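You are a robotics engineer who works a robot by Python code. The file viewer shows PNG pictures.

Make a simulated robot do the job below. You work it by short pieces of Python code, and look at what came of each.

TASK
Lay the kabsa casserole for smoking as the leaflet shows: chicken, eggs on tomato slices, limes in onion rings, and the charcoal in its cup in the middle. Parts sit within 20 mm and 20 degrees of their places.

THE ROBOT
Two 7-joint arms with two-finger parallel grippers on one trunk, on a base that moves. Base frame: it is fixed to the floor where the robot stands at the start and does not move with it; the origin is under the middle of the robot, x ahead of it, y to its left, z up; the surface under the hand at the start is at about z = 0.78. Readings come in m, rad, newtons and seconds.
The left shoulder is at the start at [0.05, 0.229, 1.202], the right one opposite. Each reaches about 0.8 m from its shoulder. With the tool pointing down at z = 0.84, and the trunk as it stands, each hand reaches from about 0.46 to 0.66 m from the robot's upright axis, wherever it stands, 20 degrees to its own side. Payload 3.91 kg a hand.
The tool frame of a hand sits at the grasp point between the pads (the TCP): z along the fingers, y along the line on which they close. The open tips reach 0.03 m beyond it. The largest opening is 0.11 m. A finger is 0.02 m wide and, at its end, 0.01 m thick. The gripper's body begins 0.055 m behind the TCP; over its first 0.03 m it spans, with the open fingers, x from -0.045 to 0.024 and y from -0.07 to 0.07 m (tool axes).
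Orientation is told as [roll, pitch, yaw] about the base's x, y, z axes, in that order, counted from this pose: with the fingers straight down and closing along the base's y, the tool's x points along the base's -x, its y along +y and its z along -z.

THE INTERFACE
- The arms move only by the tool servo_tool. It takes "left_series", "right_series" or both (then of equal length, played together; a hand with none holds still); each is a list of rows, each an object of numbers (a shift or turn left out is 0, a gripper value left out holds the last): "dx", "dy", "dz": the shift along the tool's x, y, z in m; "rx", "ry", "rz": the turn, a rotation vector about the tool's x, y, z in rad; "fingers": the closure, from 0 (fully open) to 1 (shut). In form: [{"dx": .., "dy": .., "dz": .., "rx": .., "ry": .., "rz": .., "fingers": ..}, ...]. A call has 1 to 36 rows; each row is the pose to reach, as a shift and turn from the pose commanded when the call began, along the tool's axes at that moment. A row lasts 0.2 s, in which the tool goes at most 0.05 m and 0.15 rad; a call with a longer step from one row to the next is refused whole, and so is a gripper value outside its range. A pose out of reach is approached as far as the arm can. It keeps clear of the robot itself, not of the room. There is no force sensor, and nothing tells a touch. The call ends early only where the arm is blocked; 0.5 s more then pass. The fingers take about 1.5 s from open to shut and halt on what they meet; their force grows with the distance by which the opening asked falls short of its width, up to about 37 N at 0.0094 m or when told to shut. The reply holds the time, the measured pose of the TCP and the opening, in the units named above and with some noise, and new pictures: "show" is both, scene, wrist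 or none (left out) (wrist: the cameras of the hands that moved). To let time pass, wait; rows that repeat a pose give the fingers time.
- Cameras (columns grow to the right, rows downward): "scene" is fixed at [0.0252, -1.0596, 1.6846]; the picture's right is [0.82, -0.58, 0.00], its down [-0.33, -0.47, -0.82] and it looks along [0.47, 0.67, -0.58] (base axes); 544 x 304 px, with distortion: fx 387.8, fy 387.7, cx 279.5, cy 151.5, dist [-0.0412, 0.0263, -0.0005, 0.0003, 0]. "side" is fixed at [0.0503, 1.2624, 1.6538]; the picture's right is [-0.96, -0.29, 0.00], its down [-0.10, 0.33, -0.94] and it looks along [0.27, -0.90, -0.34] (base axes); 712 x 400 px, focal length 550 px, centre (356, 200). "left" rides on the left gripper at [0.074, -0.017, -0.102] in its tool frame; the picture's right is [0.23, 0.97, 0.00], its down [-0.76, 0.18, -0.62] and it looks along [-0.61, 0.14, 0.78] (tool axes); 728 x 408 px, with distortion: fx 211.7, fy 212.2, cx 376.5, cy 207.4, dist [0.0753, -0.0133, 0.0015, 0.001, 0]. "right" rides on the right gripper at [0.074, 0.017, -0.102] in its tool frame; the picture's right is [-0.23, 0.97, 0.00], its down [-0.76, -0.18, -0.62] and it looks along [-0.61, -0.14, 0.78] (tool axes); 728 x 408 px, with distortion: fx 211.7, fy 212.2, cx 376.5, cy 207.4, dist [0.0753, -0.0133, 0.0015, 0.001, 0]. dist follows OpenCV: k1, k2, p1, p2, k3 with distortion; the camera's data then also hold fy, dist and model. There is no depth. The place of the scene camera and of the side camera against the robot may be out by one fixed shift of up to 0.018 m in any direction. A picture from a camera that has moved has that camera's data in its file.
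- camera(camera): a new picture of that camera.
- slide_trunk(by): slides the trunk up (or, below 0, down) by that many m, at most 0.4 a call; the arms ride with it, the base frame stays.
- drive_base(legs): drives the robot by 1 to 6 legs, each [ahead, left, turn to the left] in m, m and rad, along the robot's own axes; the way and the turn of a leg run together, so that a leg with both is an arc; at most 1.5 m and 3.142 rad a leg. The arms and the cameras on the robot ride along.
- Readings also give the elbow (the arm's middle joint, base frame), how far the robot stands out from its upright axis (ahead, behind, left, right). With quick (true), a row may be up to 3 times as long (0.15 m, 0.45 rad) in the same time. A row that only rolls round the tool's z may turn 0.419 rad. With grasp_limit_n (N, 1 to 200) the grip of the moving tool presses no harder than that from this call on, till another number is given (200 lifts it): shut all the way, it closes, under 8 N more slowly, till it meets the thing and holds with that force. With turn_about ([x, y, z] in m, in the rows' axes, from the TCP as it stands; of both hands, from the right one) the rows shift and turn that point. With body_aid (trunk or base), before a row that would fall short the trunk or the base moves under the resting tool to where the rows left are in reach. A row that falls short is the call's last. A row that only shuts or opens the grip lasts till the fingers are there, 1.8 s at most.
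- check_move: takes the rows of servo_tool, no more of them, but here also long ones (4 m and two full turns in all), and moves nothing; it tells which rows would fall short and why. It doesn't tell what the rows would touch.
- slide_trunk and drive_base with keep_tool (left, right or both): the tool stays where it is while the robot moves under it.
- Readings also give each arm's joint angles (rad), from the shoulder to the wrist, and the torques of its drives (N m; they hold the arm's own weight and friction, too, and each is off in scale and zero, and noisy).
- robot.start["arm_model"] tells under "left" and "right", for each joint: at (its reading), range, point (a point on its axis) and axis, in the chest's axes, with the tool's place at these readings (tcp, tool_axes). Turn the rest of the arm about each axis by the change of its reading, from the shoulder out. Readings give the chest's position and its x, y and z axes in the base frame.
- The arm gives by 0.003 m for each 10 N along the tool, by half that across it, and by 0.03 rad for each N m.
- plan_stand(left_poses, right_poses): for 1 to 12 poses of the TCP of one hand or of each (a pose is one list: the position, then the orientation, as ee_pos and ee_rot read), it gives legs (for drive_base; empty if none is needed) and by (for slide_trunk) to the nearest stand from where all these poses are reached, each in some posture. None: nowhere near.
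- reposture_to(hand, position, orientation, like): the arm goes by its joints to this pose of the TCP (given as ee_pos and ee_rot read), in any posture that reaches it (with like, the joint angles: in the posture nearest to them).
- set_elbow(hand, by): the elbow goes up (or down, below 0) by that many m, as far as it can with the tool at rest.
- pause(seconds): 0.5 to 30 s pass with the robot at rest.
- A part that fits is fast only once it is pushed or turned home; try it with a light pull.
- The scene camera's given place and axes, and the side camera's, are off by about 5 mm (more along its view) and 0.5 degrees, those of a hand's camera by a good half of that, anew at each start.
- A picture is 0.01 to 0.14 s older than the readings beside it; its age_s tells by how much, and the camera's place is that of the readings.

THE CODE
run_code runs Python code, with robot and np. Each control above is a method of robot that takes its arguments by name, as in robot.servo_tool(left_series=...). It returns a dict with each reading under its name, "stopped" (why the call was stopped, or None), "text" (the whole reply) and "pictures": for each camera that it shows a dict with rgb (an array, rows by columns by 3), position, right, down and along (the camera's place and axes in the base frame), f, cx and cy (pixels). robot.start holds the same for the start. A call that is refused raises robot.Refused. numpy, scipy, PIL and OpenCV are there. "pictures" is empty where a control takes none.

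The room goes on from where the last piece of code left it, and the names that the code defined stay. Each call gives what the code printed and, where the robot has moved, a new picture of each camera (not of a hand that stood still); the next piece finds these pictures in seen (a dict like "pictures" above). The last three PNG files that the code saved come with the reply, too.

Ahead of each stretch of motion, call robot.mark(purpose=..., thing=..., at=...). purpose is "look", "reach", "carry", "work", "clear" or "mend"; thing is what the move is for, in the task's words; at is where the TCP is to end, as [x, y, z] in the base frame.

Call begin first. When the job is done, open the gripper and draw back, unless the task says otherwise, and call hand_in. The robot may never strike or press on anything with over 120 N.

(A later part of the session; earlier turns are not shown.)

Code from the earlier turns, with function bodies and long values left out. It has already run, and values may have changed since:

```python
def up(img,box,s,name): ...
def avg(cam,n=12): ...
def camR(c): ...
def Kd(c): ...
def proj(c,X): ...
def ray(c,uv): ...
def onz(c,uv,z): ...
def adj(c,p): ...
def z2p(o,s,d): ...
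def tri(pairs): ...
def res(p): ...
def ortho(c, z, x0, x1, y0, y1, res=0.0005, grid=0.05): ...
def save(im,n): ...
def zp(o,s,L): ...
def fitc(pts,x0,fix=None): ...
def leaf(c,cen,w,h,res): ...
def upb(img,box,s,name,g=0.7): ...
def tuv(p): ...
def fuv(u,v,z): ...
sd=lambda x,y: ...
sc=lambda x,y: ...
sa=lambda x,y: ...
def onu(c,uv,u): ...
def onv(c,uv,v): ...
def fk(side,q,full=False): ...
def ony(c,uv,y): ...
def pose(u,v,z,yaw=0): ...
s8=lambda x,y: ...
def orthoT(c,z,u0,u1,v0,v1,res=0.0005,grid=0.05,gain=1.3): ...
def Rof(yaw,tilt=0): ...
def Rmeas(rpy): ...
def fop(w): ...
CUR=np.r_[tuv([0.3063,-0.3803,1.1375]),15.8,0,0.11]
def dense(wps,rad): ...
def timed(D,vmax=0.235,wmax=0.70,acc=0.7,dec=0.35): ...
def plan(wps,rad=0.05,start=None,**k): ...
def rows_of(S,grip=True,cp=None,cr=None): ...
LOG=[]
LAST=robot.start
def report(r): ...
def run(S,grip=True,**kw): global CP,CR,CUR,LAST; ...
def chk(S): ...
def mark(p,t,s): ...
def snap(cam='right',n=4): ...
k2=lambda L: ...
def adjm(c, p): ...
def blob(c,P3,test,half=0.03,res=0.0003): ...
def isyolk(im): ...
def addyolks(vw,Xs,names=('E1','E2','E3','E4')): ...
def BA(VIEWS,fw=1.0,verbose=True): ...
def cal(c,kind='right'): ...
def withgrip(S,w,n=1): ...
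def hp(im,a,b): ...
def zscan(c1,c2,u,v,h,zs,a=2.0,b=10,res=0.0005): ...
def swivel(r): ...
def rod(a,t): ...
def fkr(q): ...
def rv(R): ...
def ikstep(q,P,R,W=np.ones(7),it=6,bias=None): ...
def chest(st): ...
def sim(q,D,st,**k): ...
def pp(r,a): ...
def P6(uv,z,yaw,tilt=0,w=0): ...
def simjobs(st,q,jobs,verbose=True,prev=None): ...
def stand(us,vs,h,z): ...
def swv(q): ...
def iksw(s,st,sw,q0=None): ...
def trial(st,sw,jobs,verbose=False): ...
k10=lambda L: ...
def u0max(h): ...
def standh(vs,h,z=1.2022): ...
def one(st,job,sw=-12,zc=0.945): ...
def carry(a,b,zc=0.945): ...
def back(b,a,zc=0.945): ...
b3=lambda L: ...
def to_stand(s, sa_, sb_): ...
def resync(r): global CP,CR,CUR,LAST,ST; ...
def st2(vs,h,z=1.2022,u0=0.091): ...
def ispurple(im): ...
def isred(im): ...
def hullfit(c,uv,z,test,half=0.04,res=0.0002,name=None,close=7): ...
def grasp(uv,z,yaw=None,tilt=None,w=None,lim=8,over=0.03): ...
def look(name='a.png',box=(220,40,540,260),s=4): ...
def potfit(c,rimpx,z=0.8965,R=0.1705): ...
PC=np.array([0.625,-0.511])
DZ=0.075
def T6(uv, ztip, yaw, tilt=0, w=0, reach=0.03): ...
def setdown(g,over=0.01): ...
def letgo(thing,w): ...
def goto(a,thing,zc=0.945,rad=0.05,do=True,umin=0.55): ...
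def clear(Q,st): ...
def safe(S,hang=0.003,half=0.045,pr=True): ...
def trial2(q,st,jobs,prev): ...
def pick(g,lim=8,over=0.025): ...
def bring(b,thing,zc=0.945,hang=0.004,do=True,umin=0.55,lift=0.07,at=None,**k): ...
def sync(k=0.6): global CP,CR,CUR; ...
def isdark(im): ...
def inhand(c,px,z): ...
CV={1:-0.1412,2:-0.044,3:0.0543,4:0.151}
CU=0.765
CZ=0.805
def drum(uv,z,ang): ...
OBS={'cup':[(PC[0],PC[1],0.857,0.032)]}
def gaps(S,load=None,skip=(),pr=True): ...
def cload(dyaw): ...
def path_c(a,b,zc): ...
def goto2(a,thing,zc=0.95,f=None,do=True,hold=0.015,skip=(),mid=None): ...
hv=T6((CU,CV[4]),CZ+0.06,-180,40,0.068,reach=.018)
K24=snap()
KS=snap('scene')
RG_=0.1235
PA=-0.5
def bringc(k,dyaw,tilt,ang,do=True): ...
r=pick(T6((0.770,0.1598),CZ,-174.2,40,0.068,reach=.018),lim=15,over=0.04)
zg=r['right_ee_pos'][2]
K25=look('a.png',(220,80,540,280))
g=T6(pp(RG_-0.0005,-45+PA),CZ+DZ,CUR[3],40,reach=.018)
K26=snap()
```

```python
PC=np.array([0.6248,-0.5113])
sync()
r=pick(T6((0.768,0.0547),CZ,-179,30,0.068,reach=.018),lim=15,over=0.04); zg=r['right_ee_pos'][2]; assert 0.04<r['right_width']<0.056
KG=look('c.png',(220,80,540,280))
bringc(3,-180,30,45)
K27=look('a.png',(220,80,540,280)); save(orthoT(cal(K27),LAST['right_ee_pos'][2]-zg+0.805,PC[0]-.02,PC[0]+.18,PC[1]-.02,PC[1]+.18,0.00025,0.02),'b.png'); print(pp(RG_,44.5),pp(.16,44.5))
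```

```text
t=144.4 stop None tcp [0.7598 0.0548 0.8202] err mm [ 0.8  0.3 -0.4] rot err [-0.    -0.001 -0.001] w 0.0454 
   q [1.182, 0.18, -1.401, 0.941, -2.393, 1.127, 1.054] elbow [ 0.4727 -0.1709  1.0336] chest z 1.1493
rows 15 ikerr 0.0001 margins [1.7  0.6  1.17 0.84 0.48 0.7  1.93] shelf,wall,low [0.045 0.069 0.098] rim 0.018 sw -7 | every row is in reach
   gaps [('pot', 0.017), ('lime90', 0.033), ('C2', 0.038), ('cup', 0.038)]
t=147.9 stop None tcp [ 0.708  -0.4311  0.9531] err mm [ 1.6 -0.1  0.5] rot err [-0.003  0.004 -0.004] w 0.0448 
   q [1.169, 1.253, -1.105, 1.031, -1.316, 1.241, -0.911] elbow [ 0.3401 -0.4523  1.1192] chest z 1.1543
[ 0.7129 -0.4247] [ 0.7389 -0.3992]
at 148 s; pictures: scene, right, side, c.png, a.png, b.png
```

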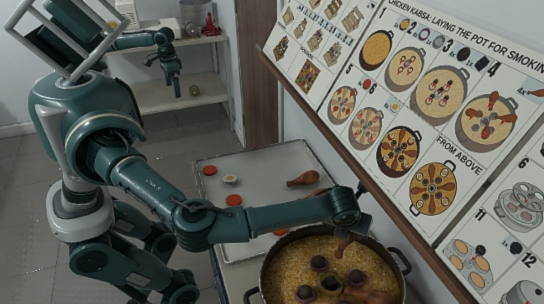

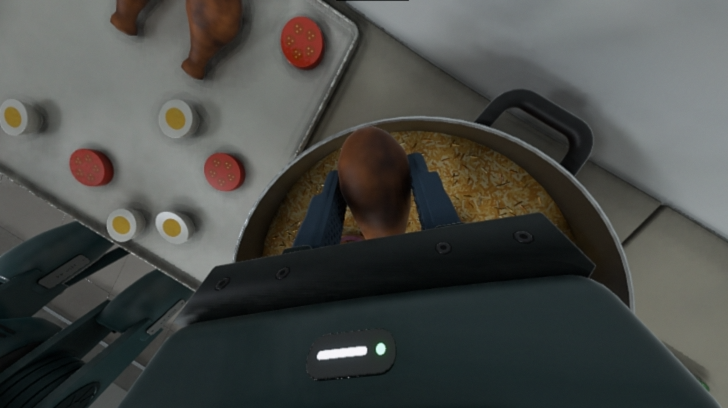

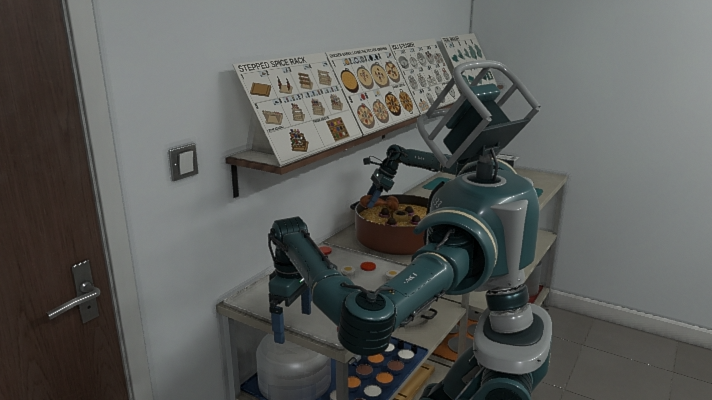

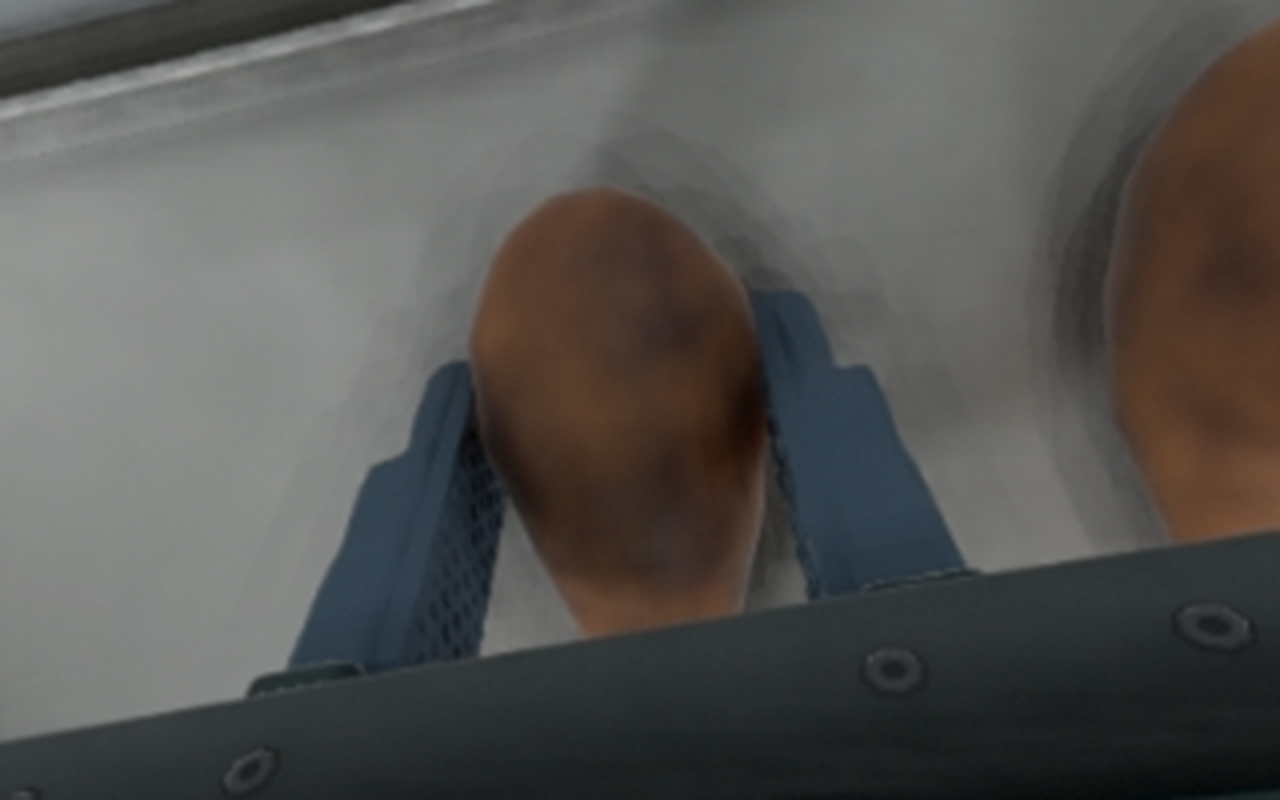

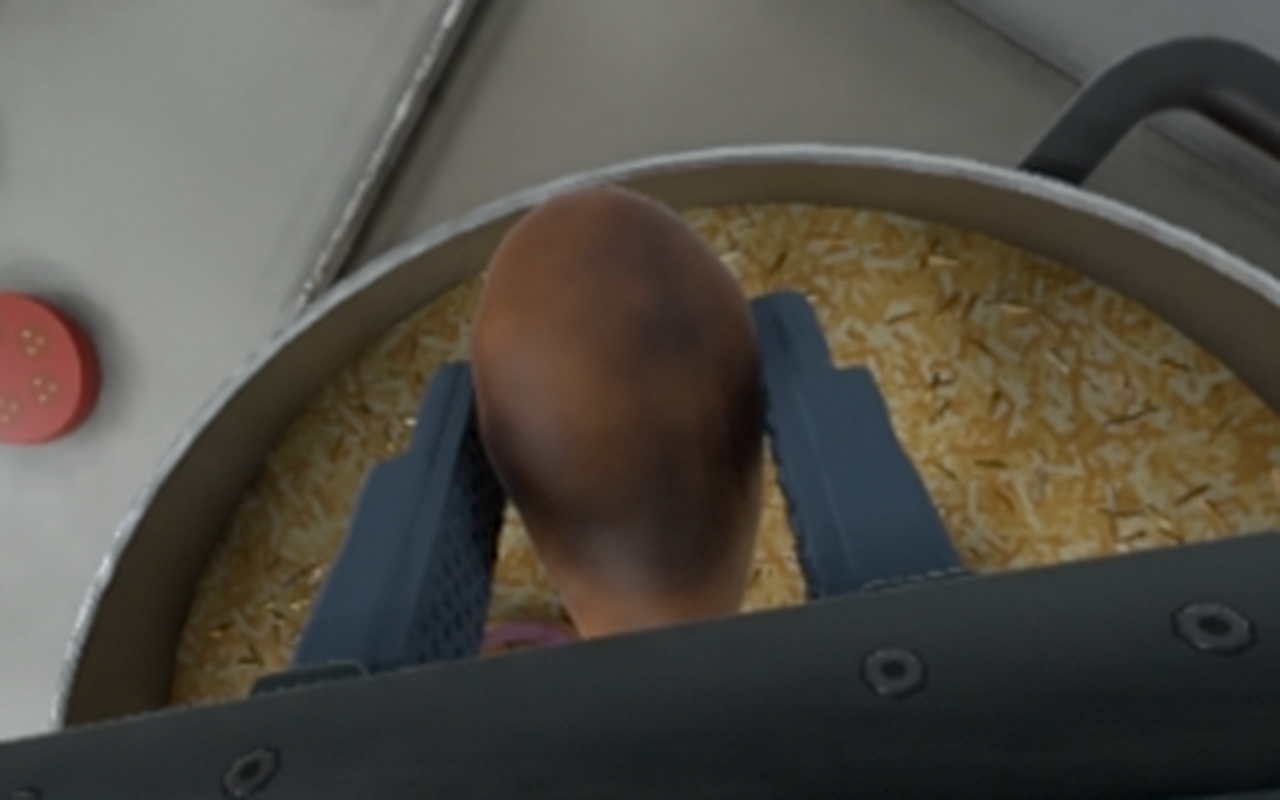

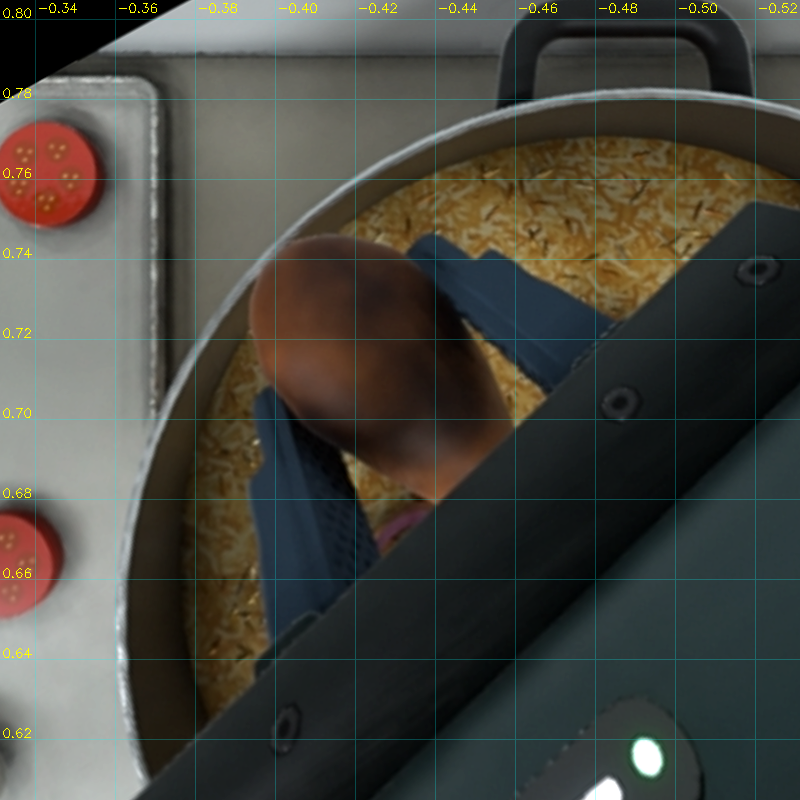

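```python
potfit(cal(K27),zp((220,80),4,[(58,715),(125,530),(280,338),(480,215),(700,155),(900,156),(1100,200),(1270,285)]))
sync(); g=T6(pp(RG_-0.0005,45+PA),CZ+DZ,CUR[3],30,reach=.018); g[2]=zg+DZ+0.0003
setdown(g,0.045); letgo('chicken',0.062); KP=look('c.png',(220,80,540,280))
del OBS['C3']; OBS['P3']=drum(pp(RG_,45),CZ+DZ,45)
goto2(T6((0.768,CV[2]),CZ+0.06,-180,16,0.068,reach=.018),'chicken',zc=0.957,skip=())
K28=snap(); save(orthoT(cal(K28),0.804,0.66,0.85,-0.125,0.035,0.0002,0.02),'a.png')
```

```text
pot [ 0.6269 -0.5102] [ 0.4  0.  -0.2 -0.4  0.1 -0.   0.4 -0.1]
t=149.3 stop None tcp [ 0.706  -0.4309  0.8957] err mm [-0.1  0.4  0.2] rot err [-0.004  0.003 -0.005] w 0.0448 
   q [1.047, 1.222, -1.115, 0.984, -1.262, 1.122, -0.99] elbow [ 0.343  -0.4516  1.1   ] chest z 1.1543
t=149.8 stop None tcp [ 0.7061 -0.431   0.8958] err mm [0.  0.4 0.3] rot err [-0.005  0.004  0.001] w 0.0619 
   q [1.049, 1.218, -1.114, 0.976, -1.26, 1.129, -1.002] elbow [ 0.3438 -0.4505  1.1008] chest z 1.1543
rows 13 ikerr 0.0001 margins [1.63 0.81 1.22 0.95 0.83 0.62 2.02] shelf,wall,low [0.031 0.034 0.1  ] rim 0.029 sw -12 | every row is in reach
   gaps [('P3', 0.004), ('pot', 0.024), ('C2', 0.035), ('lime90', 0.04)]
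t=152.8 stop None tcp [ 0.7636 -0.0444  0.8815] err mm [ 0.6 -0.4 -0.8] rot err [-0.     0.002  0.001] w 0.0681 
   q [1.312, 0.396, -1.363, 1.009, -2.028, 1.335, 0.799] elbow [ 0.4832 -0.234   1.0829] chest z 1.153
at 153 s; pictures: scene, right, side, c.png, a.png
```

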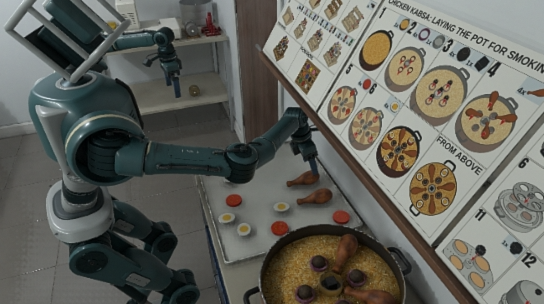

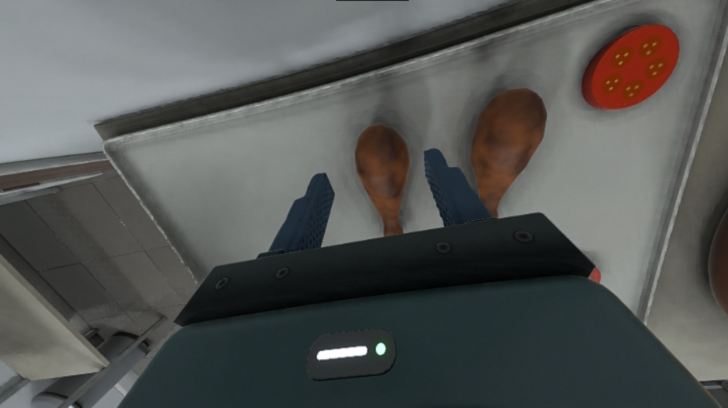

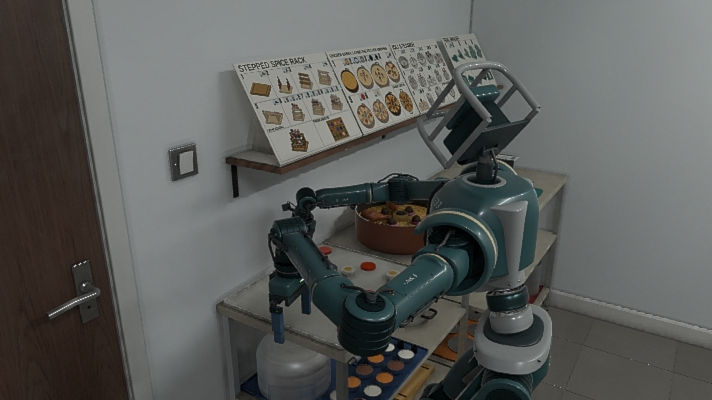

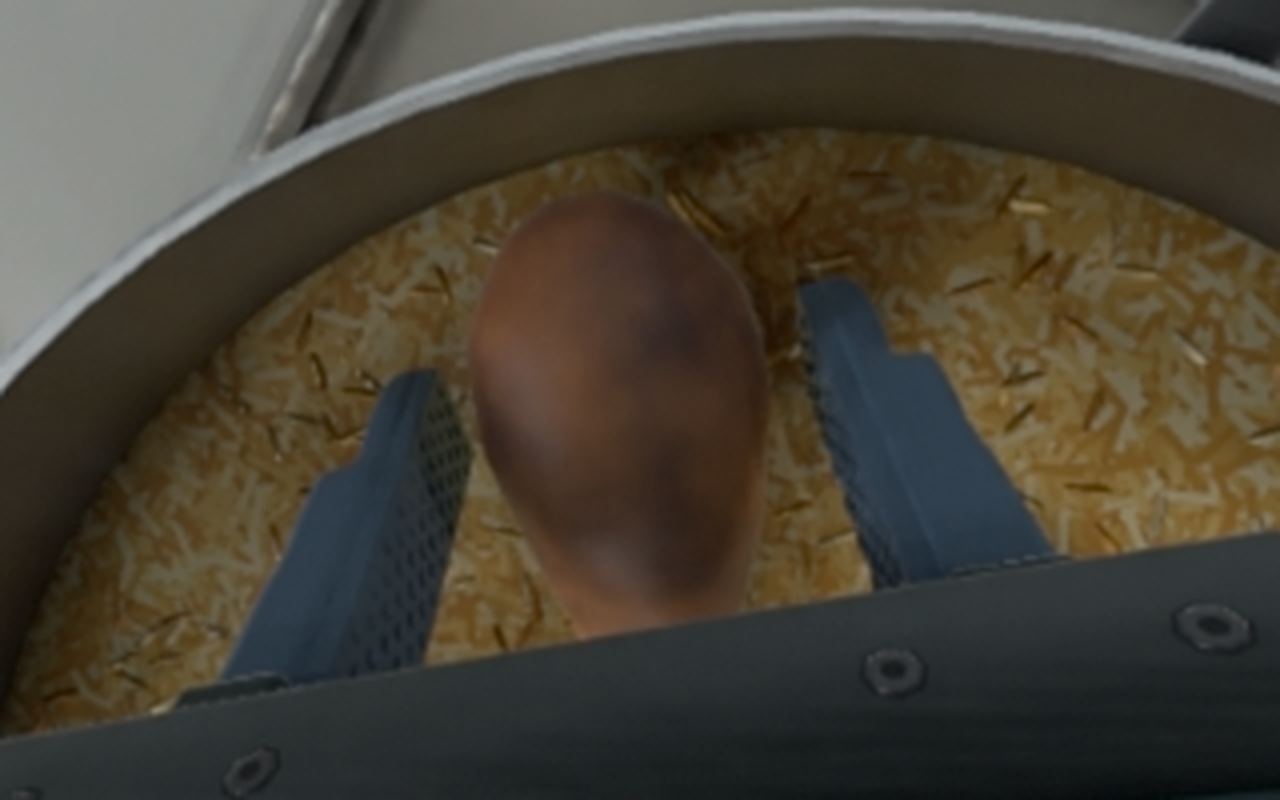

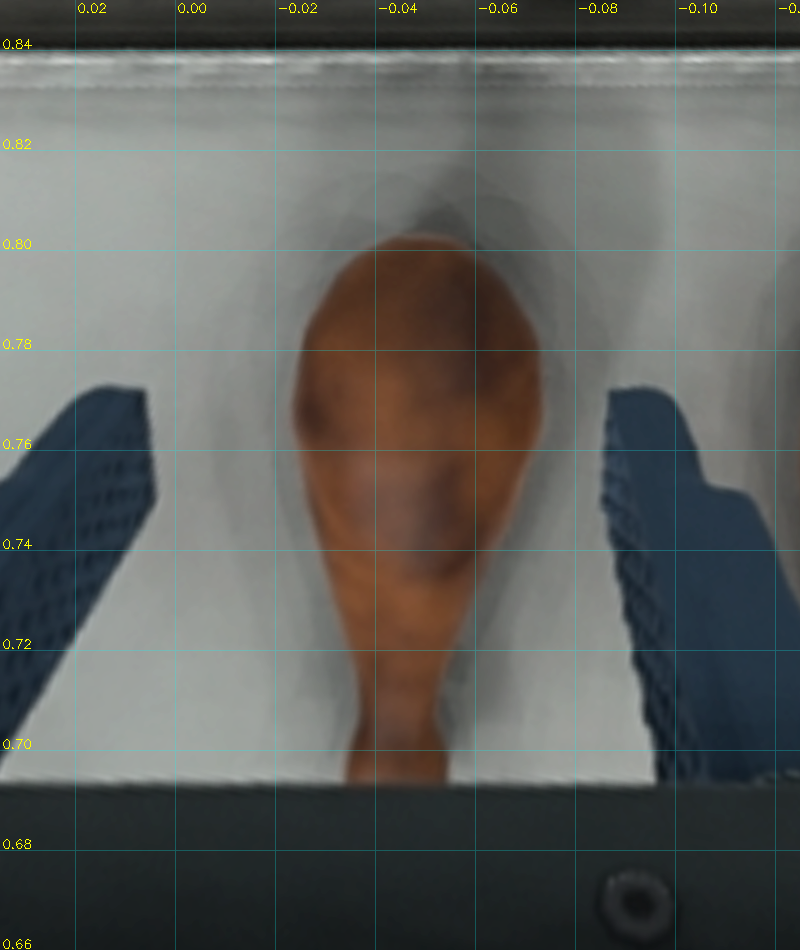

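```python
sync()
r=pick(T6((0.7672,-0.0483),CZ,-183,16,0.068,reach=.018),lim=15,over=0.04); zg=r['right_ee_pos'][2]; assert 0.04<r['right_width']<0.056
KG=look('c.png',(220,80,540,280))
bringc(2,-180,16,135)
K29=look('a.png',(220,80,540,280)); save(orthoT(cal(K29),LAST['right_ee_pos'][2]-zg+0.805,PC[0]-.18,PC[0]+.02,PC[1]-.02,PC[1]+.18,0.00025,0.02),'b.png'); print(pp(RG_,134.5),pp(.16,134.5))
```

```text
t=155.7 stop None tcp [ 0.7611 -0.0455  0.8219] err mm [-1.1  2.6 -0.4] rot err [-0.002  0.001 -0.001] w 0.0454 
   q [1.225, 0.36, -1.391, 0.925, -2.073, 1.229, 0.84] elbow [ 0.4777 -0.2287  1.0558] chest z 1.153
rows 21 ikerr 0.0002 margins [1.65 0.78 1.18 0.93 0.8  0.28 0.8 ] shelf,wall,low [0.029 0.037 0.094] rim 0.016 sw -0 | every row is in reach
   gaps [('pot', 0.017), ('lime90', 0.03), ('C1', 0.033), ('cup', 0.038)]
t=160.2 stop None tcp [ 0.5392 -0.4262  0.9532] err mm [-2.5  0.6 -1.1] rot err [ 0.    -0.001 -0.   ] w 0.045 
   q [1.157, 1.506, -1.178, 1.473, -1.368, 1.712, -2.194] elbow [ 0.2776 -0.4862  1.144 ] chest z 1.153
[ 0.5382 -0.4232] [ 0.5127 -0.3972]
at 160 s; pictures: scene, right, side, c.png, a.png, b.png
```

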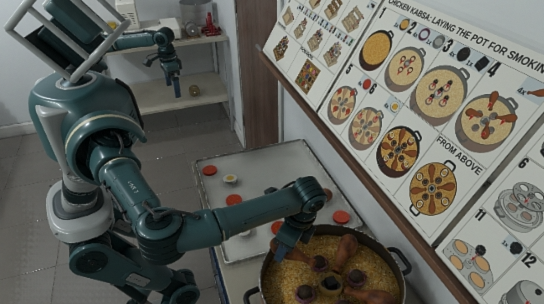

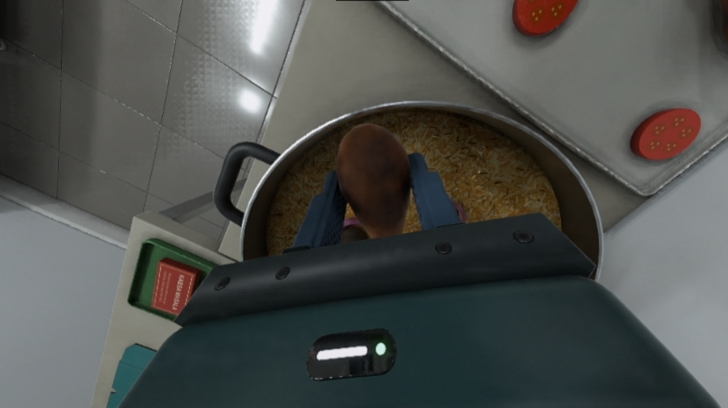

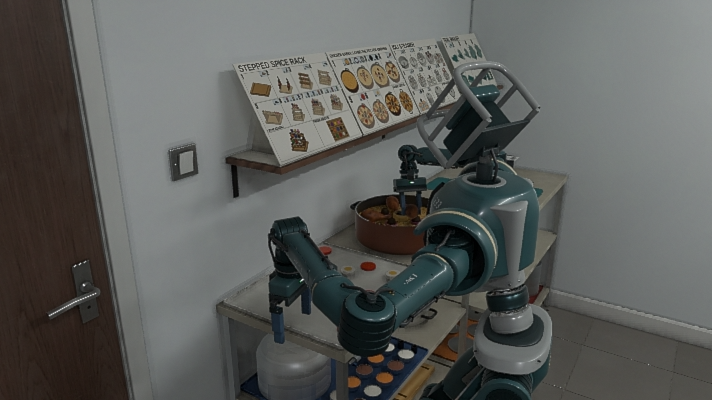

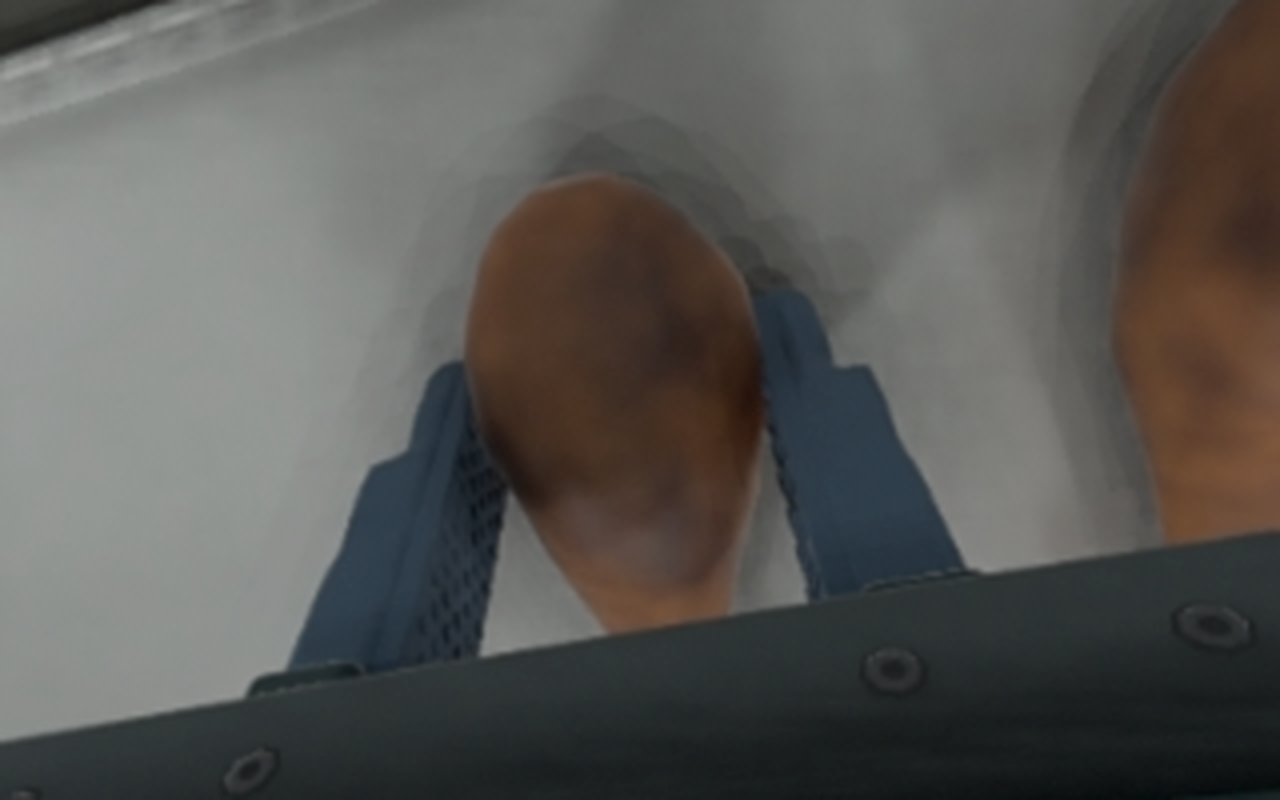

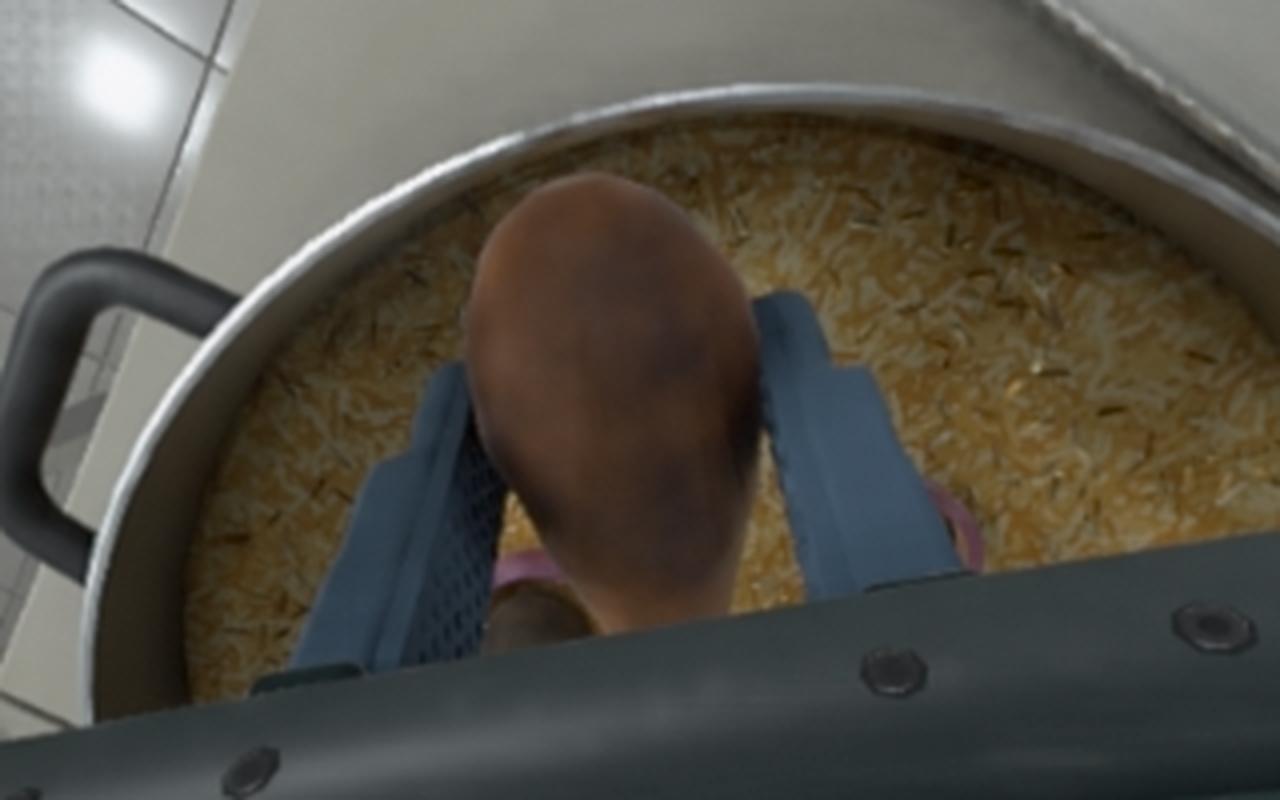

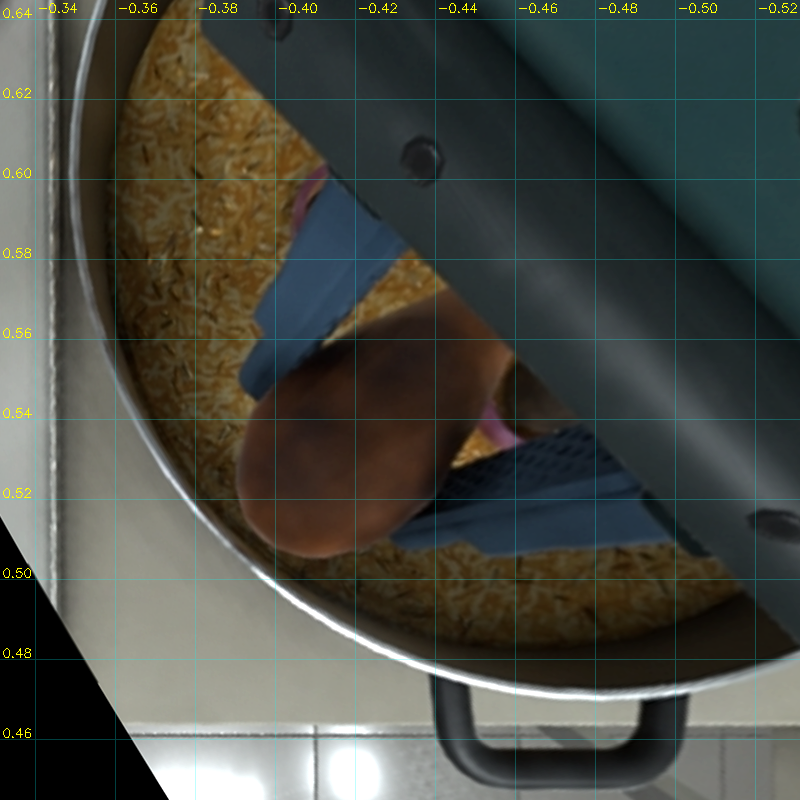

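```python
potfit(cal(K29),zp((220,80),4,[(86,715),(115,505),(240,305),(440,175),(700,98),(900,98),(1100,140),(1270,218)]))
sync(); g=T6(pp(RG_-0.0015,135+PA),CZ+DZ,CUR[3],16,reach=.018); g[2]=zg+DZ+0.0003
setdown(g,0.045); letgo('chicken',0.062); KP=look('c.png',(220,80,540,280))
del OBS['C2']; OBS['P2']=drum(pp(RG_,135),CZ+DZ,135)
goto2(T6((0.768,CV[1]),CZ+0.06,-3,-13,0.068,reach=.018),'chicken',zc=0.957,skip=())
K30=snap(); save(np.hstack([orthoT(cal(K_),0.804,0.66,0.85,-0.2,-0.08,0.0002,0.02) for K_ in (K30,K28)]),'a.png')
```

```text
pot [ 0.6257 -0.5098] [-0.4  0.   1.1 -0.4 -0.2 -0.6 -0.2  0.6]
t=161.6 stop None tcp [ 0.5428 -0.4265  0.8982] err mm [0.1 1.3 1. ] rot err [-0.001 -0.001 -0.002] w 0.045 
   q [1.059, 1.471, -1.232, 1.424, -1.374, 1.566, -2.243] elbow [ 0.2859 -0.4839  1.1375] chest z 1.153
t=162.2 stop None tcp [ 0.543  -0.4266  0.8982] err mm [0.2 1.2 1. ] rot err [-0.001 -0.001 -0.002] w 0.0617 
   q [1.059, 1.471, -1.232, 1.422, -1.374, 1.566, -2.243] elbow [ 0.2859 -0.4839  1.1375] chest z 1.153
rows 12 ikerr 0.0002 margins [1.65 1.   1.29 1.02 0.88 0.27 0.55] shelf,wall,low [0.013 0.094 0.095] rim 0.030 sw -13 | every row is in reach
   gaps [('P2', 0.005), ('pot', 0.026), ('C1', 0.035), ('lime90', 0.044)]
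t=165.0 stop None tcp [ 0.7648 -0.1403  0.8837] err mm [0.8 0.7 1.2] rot err [-0.003 -0.002 -0.   ] w 0.0682 
   q [1.325, 0.599, -1.374, 1.065, -1.923, 1.347, -2.438] elbow [ 0.466  -0.2943  1.0879] chest z 1.1479
at 165 s; pictures: scene, right, side, c.png, a.png
```

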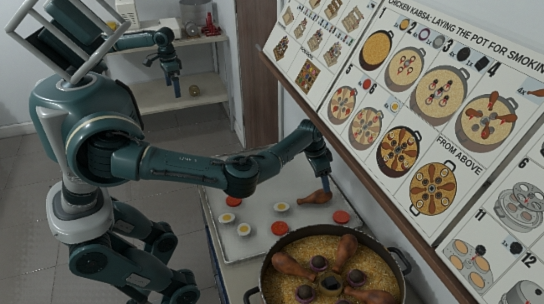

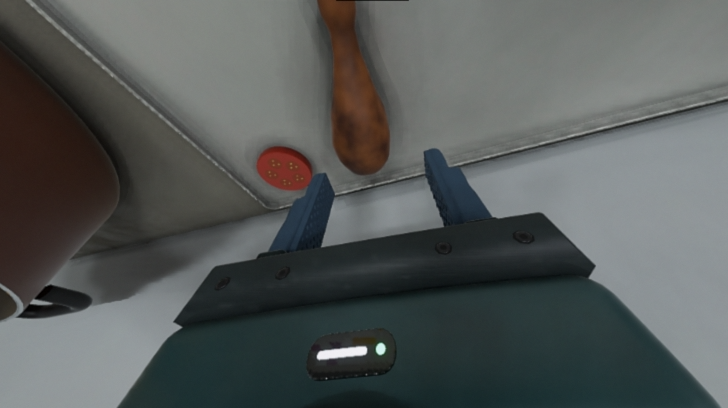

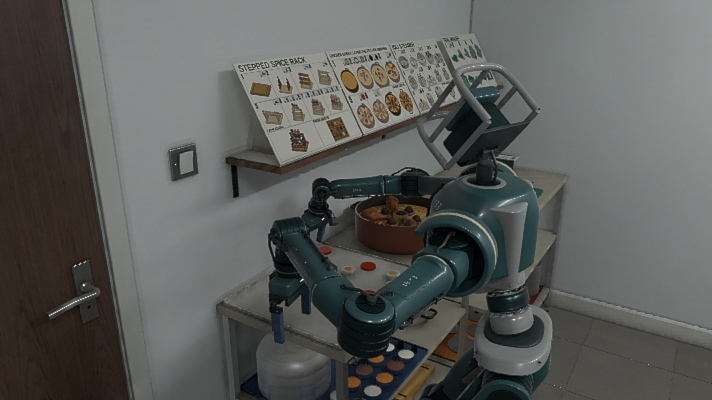

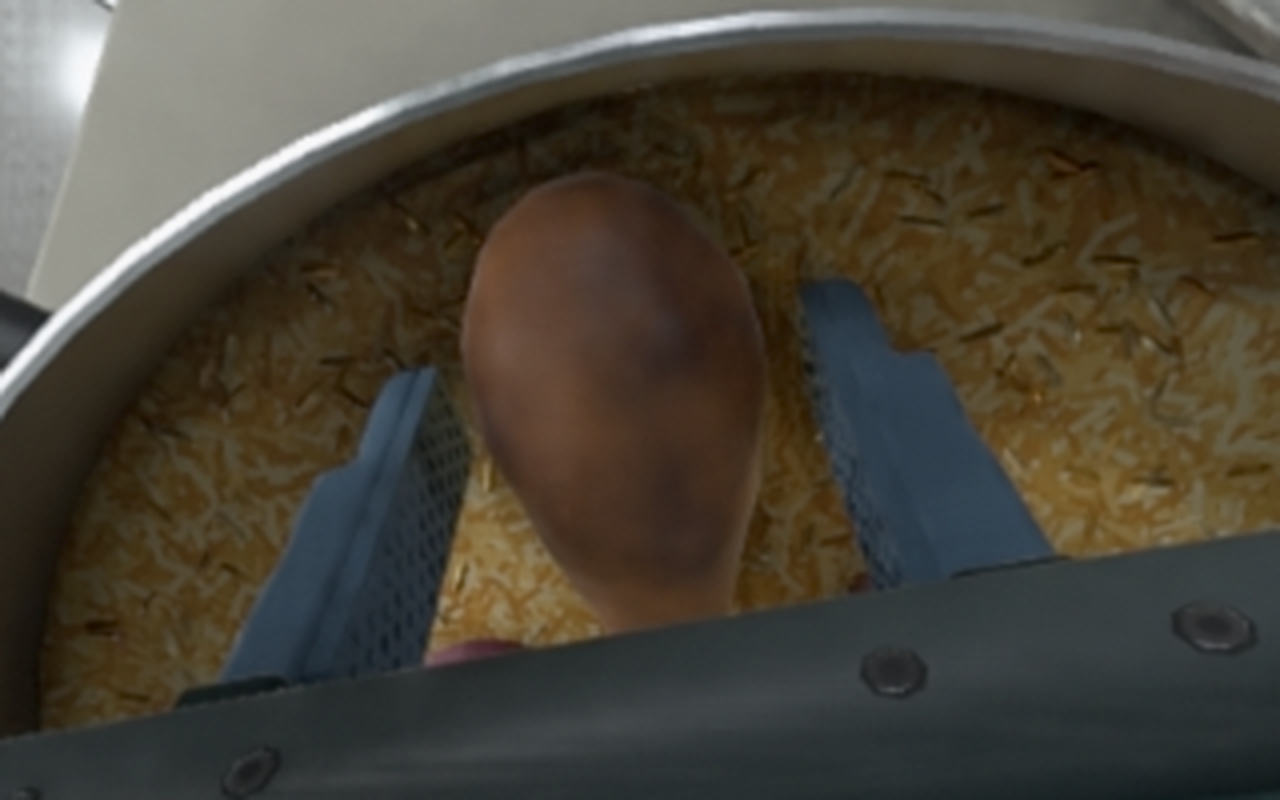

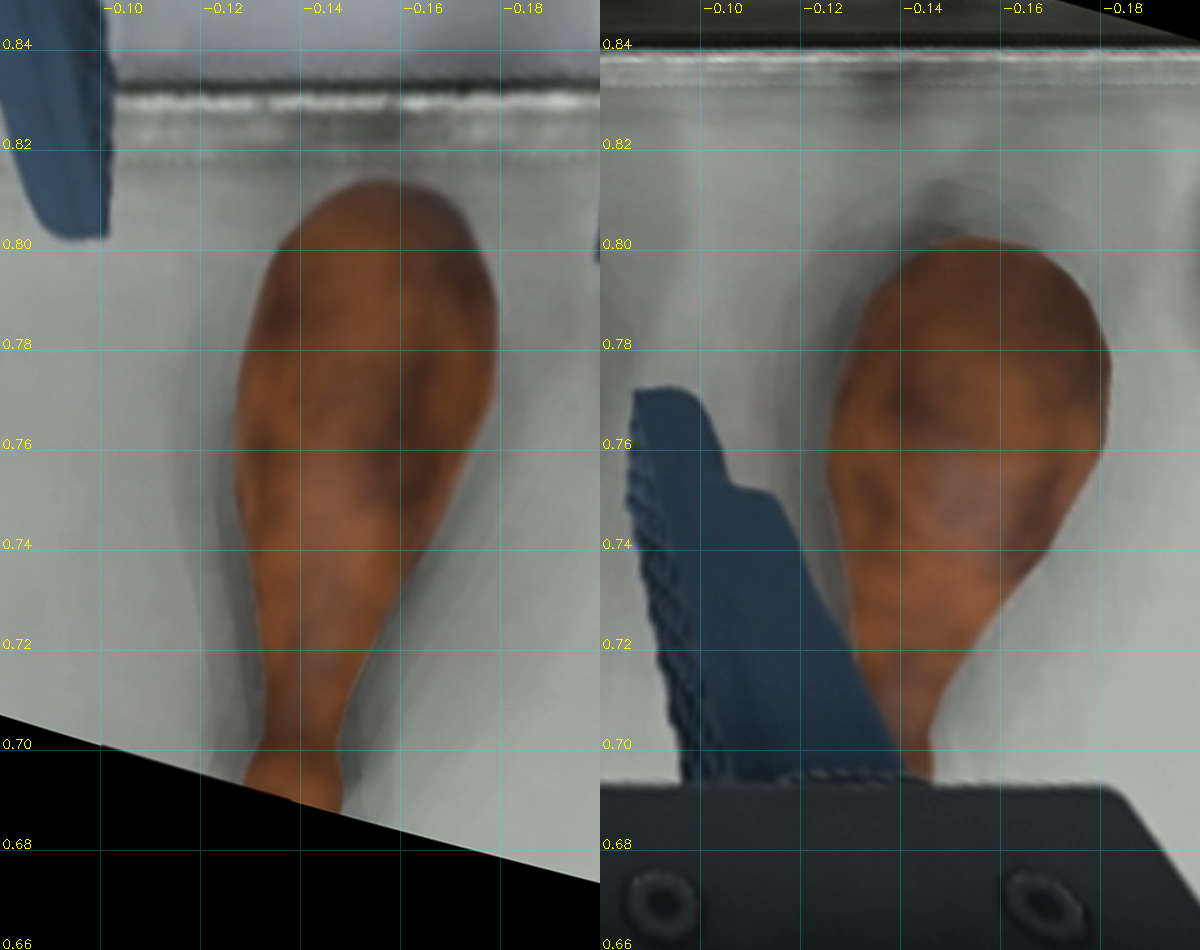

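```python
def path_c(a,b,zc):
    w1=a.copy(); w1[2]=a[2]+0.06; w1[0]-=0.01
    w2=a+(b-a)*0.35; w2[2]=zc; w2[:2]=[0.63,-0.255]
    return [w1,w2,b]
sync()
r=pick(T6((0.7665,-0.1518),CZ,-9.5,-13,0.068,reach=.018),lim=15,over=0.04); zg=r['right_ee_pos'][2]; assert 0.04<r['right_width']<0.056
KG=look('c.png',(220,0,540,260))
bringc(1,0,-13,-135)
K31=look('a.png',(220,0,540,260)); save(orthoT(cal(K31),LAST['right_ee_pos'][2]-zg+0.805,PC[0]-.18,PC[0]+.02,PC[1]-.18,PC[1]+.02,0.00025,0.02),'b.png'); print(pp(RG_,-135.5),pp(.16,-135.5))
```

```text
t=167.8 stop None tcp [ 0.7618 -0.1523  0.8237] err mm [-0.7 -1.2  1.2] rot err [-0.002  0.001 -0.001] w 0.0455 
   q [1.232, 0.574, -1.398, 0.991, -1.965, 1.244, -2.346] elbow [ 0.4642 -0.2942  1.0625] chest z 1.1479
rows 20 ikerr 0.0002 margins [1.64 0.99 1.17 0.76 0.9  0.31 0.66] shelf,wall,low [0.04  0.096 0.058] rim 0.016 sw -1 | every row is in reach
   gaps [('pot', 0.017), ('P2', 0.021), ('E3', 0.023), ('lime180', 0.026)]
t=172.2 stop None tcp [ 0.538  -0.5963  0.9546] err mm [-1.6 -1.3  0.1] rot err [0.003 0.001 0.001] w 0.0003 
   q [1.215, 1.494, -1.204, 1.112, -1.791, 1.695, -1.002] elbow [ 0.2806 -0.4833  1.1418] chest z 1.1479
[ 0.5367 -0.5979] [ 0.5107 -0.6234]
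at 172 s; pictures: scene, right, side, c.png, a.png, b.png
```

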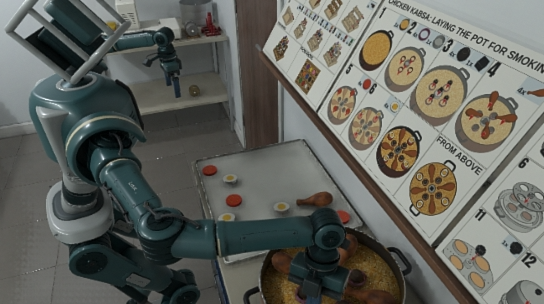

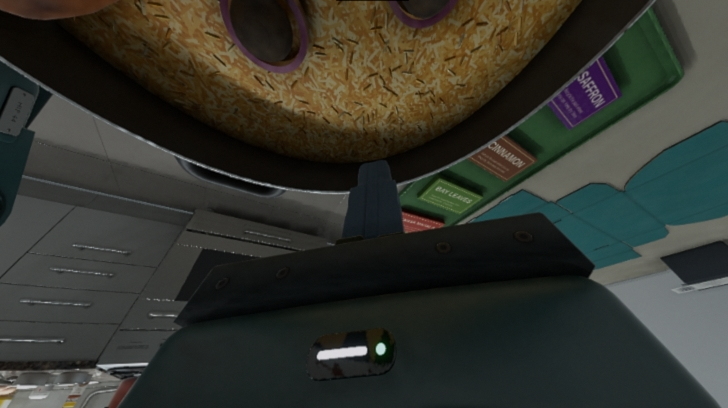

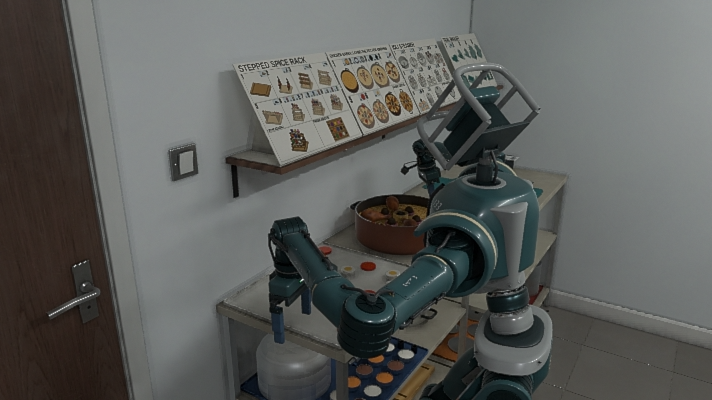

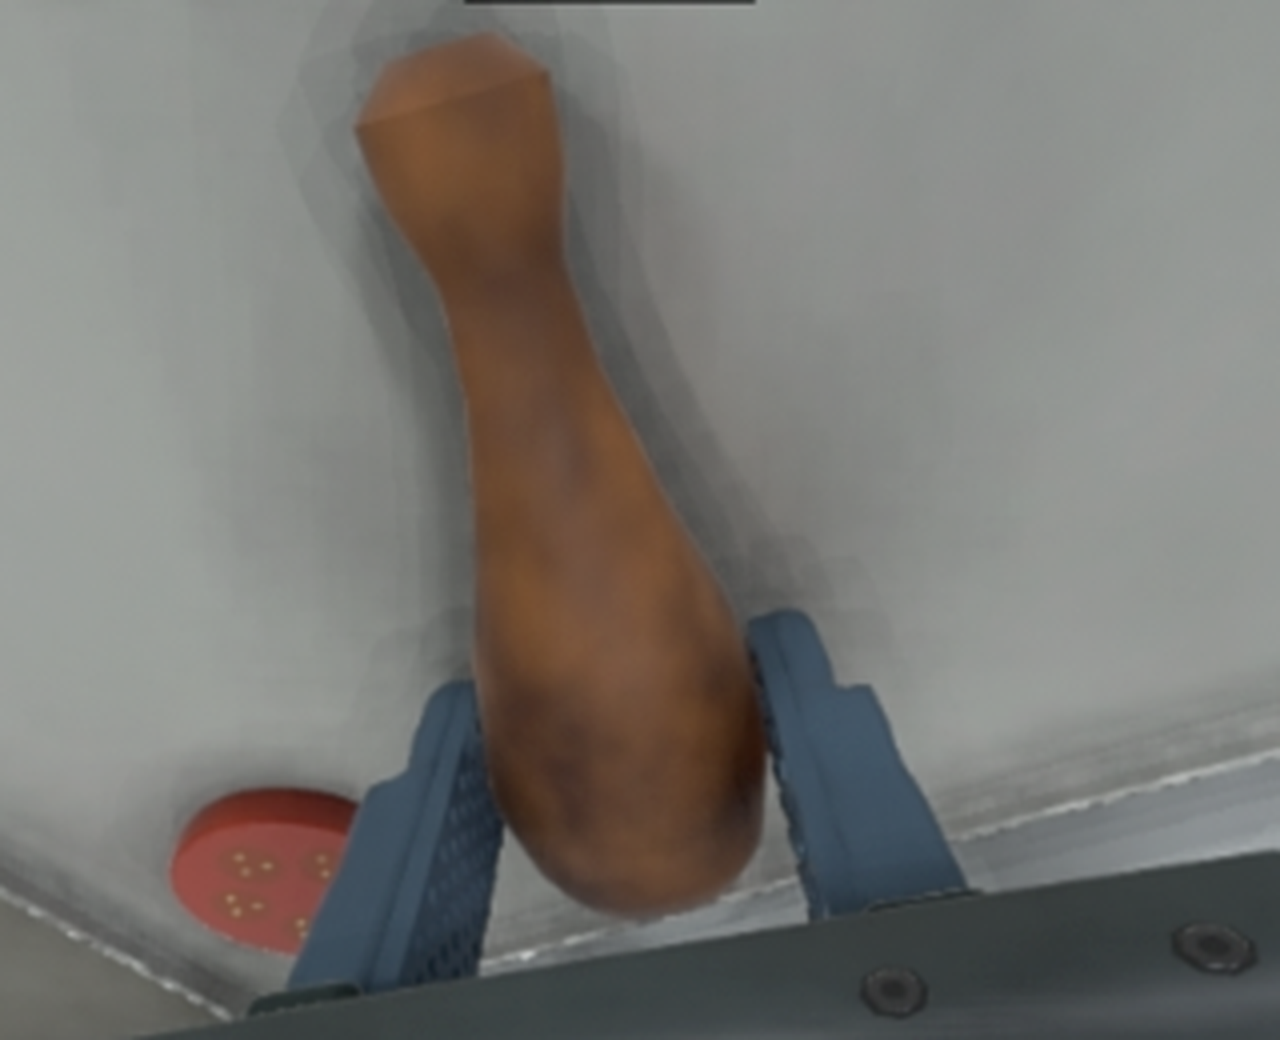

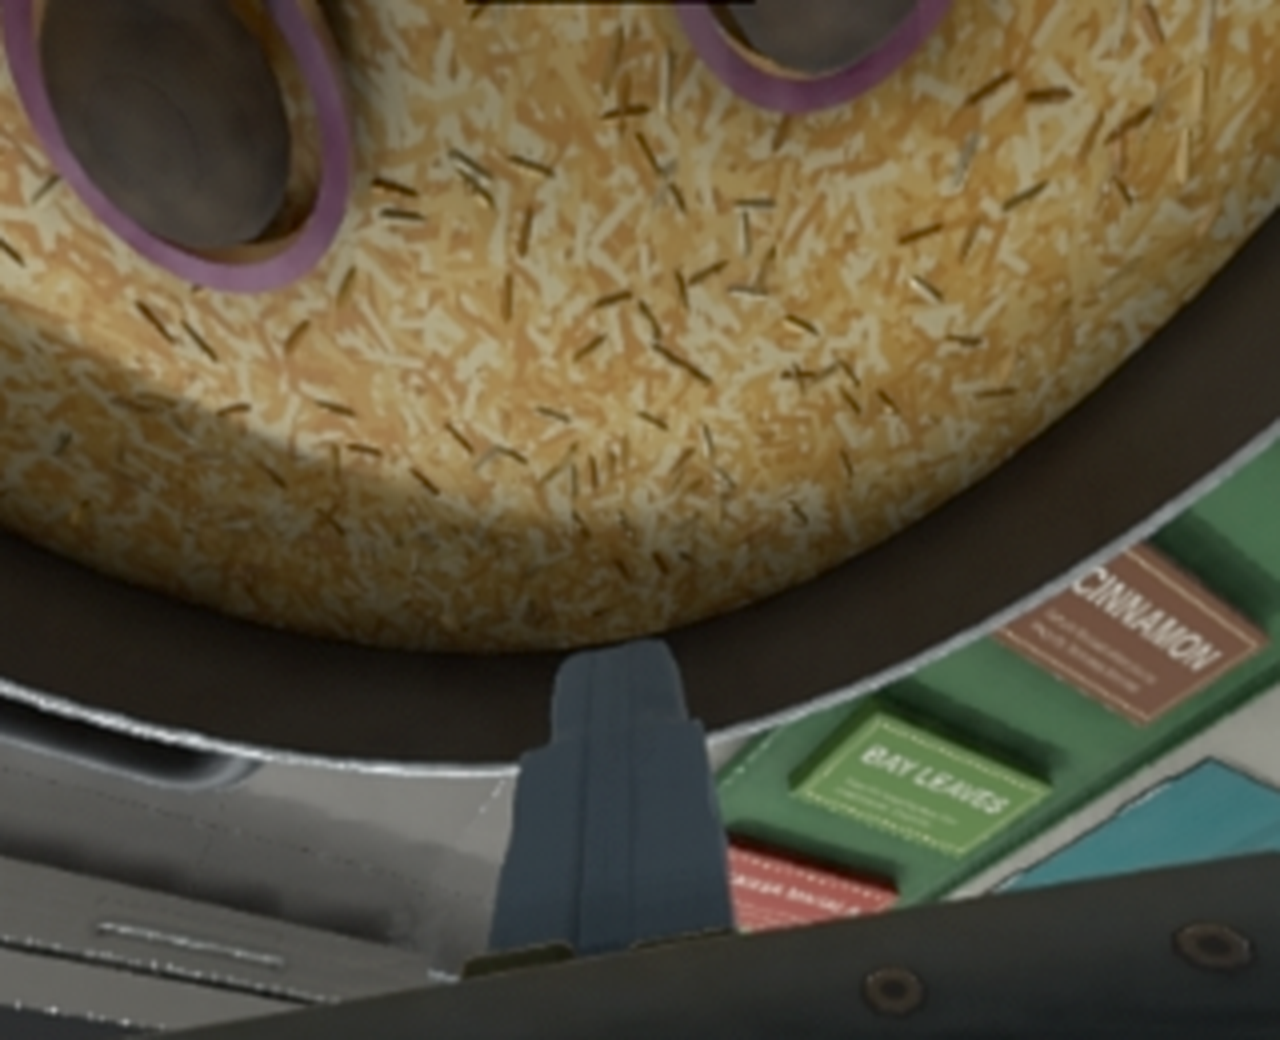

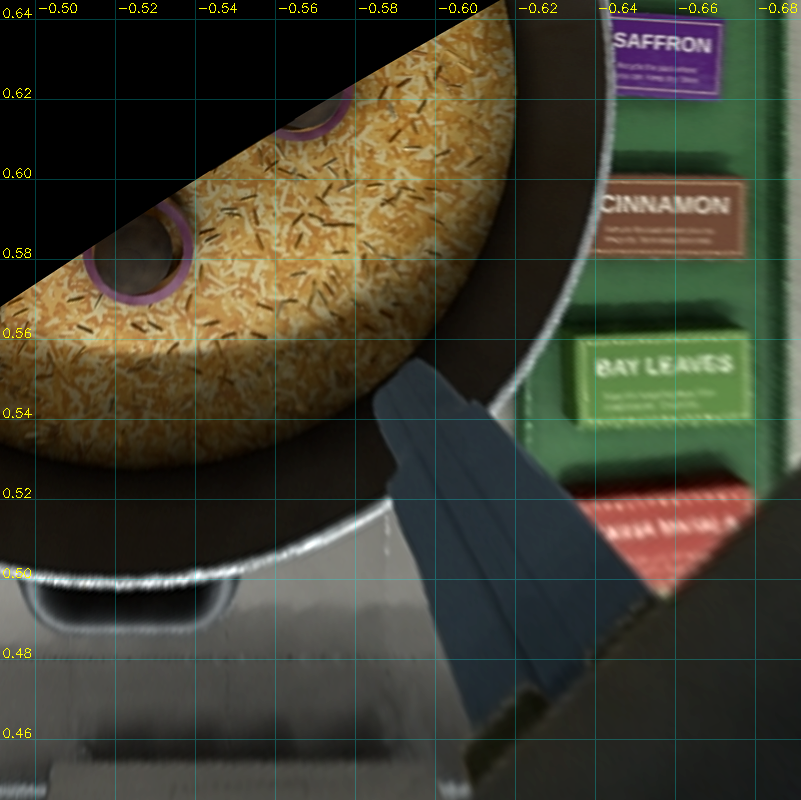

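```python
KS2=snap('scene',8); KD2=snap('side',8)
save(np.hstack([orthoT(cal(K_,'scene'),0.804,0.60,0.86,-0.29,-0.07,0.0004,0.02) for K_ in (KS,KS2)]),'a.png')
save(np.hstack([orthoT(cal(KG),0.804,0.66,0.85,-0.21,-0.09,0.0002,0.01),orthoT(cal(K27),0.804,0.66,0.85,-0.21,-0.09,0.0002,0.01)]),'b.png')
upb(KS2['rgb'],(270,175,370,235),12,'c.png')
for r in LOG[-2:]: print(r['right_width'],r['right_joint torques'])
```

```text
0.0455 [16.55, 1.14, 4.93, 0.49, -0.11, -0.11, -0.05]
0.0003 [6.49, 5.8, 4.86, -0.16, -0.21, 0.03, 0.0]
at 172 s; pictures: a.png, b.png, c.png
```

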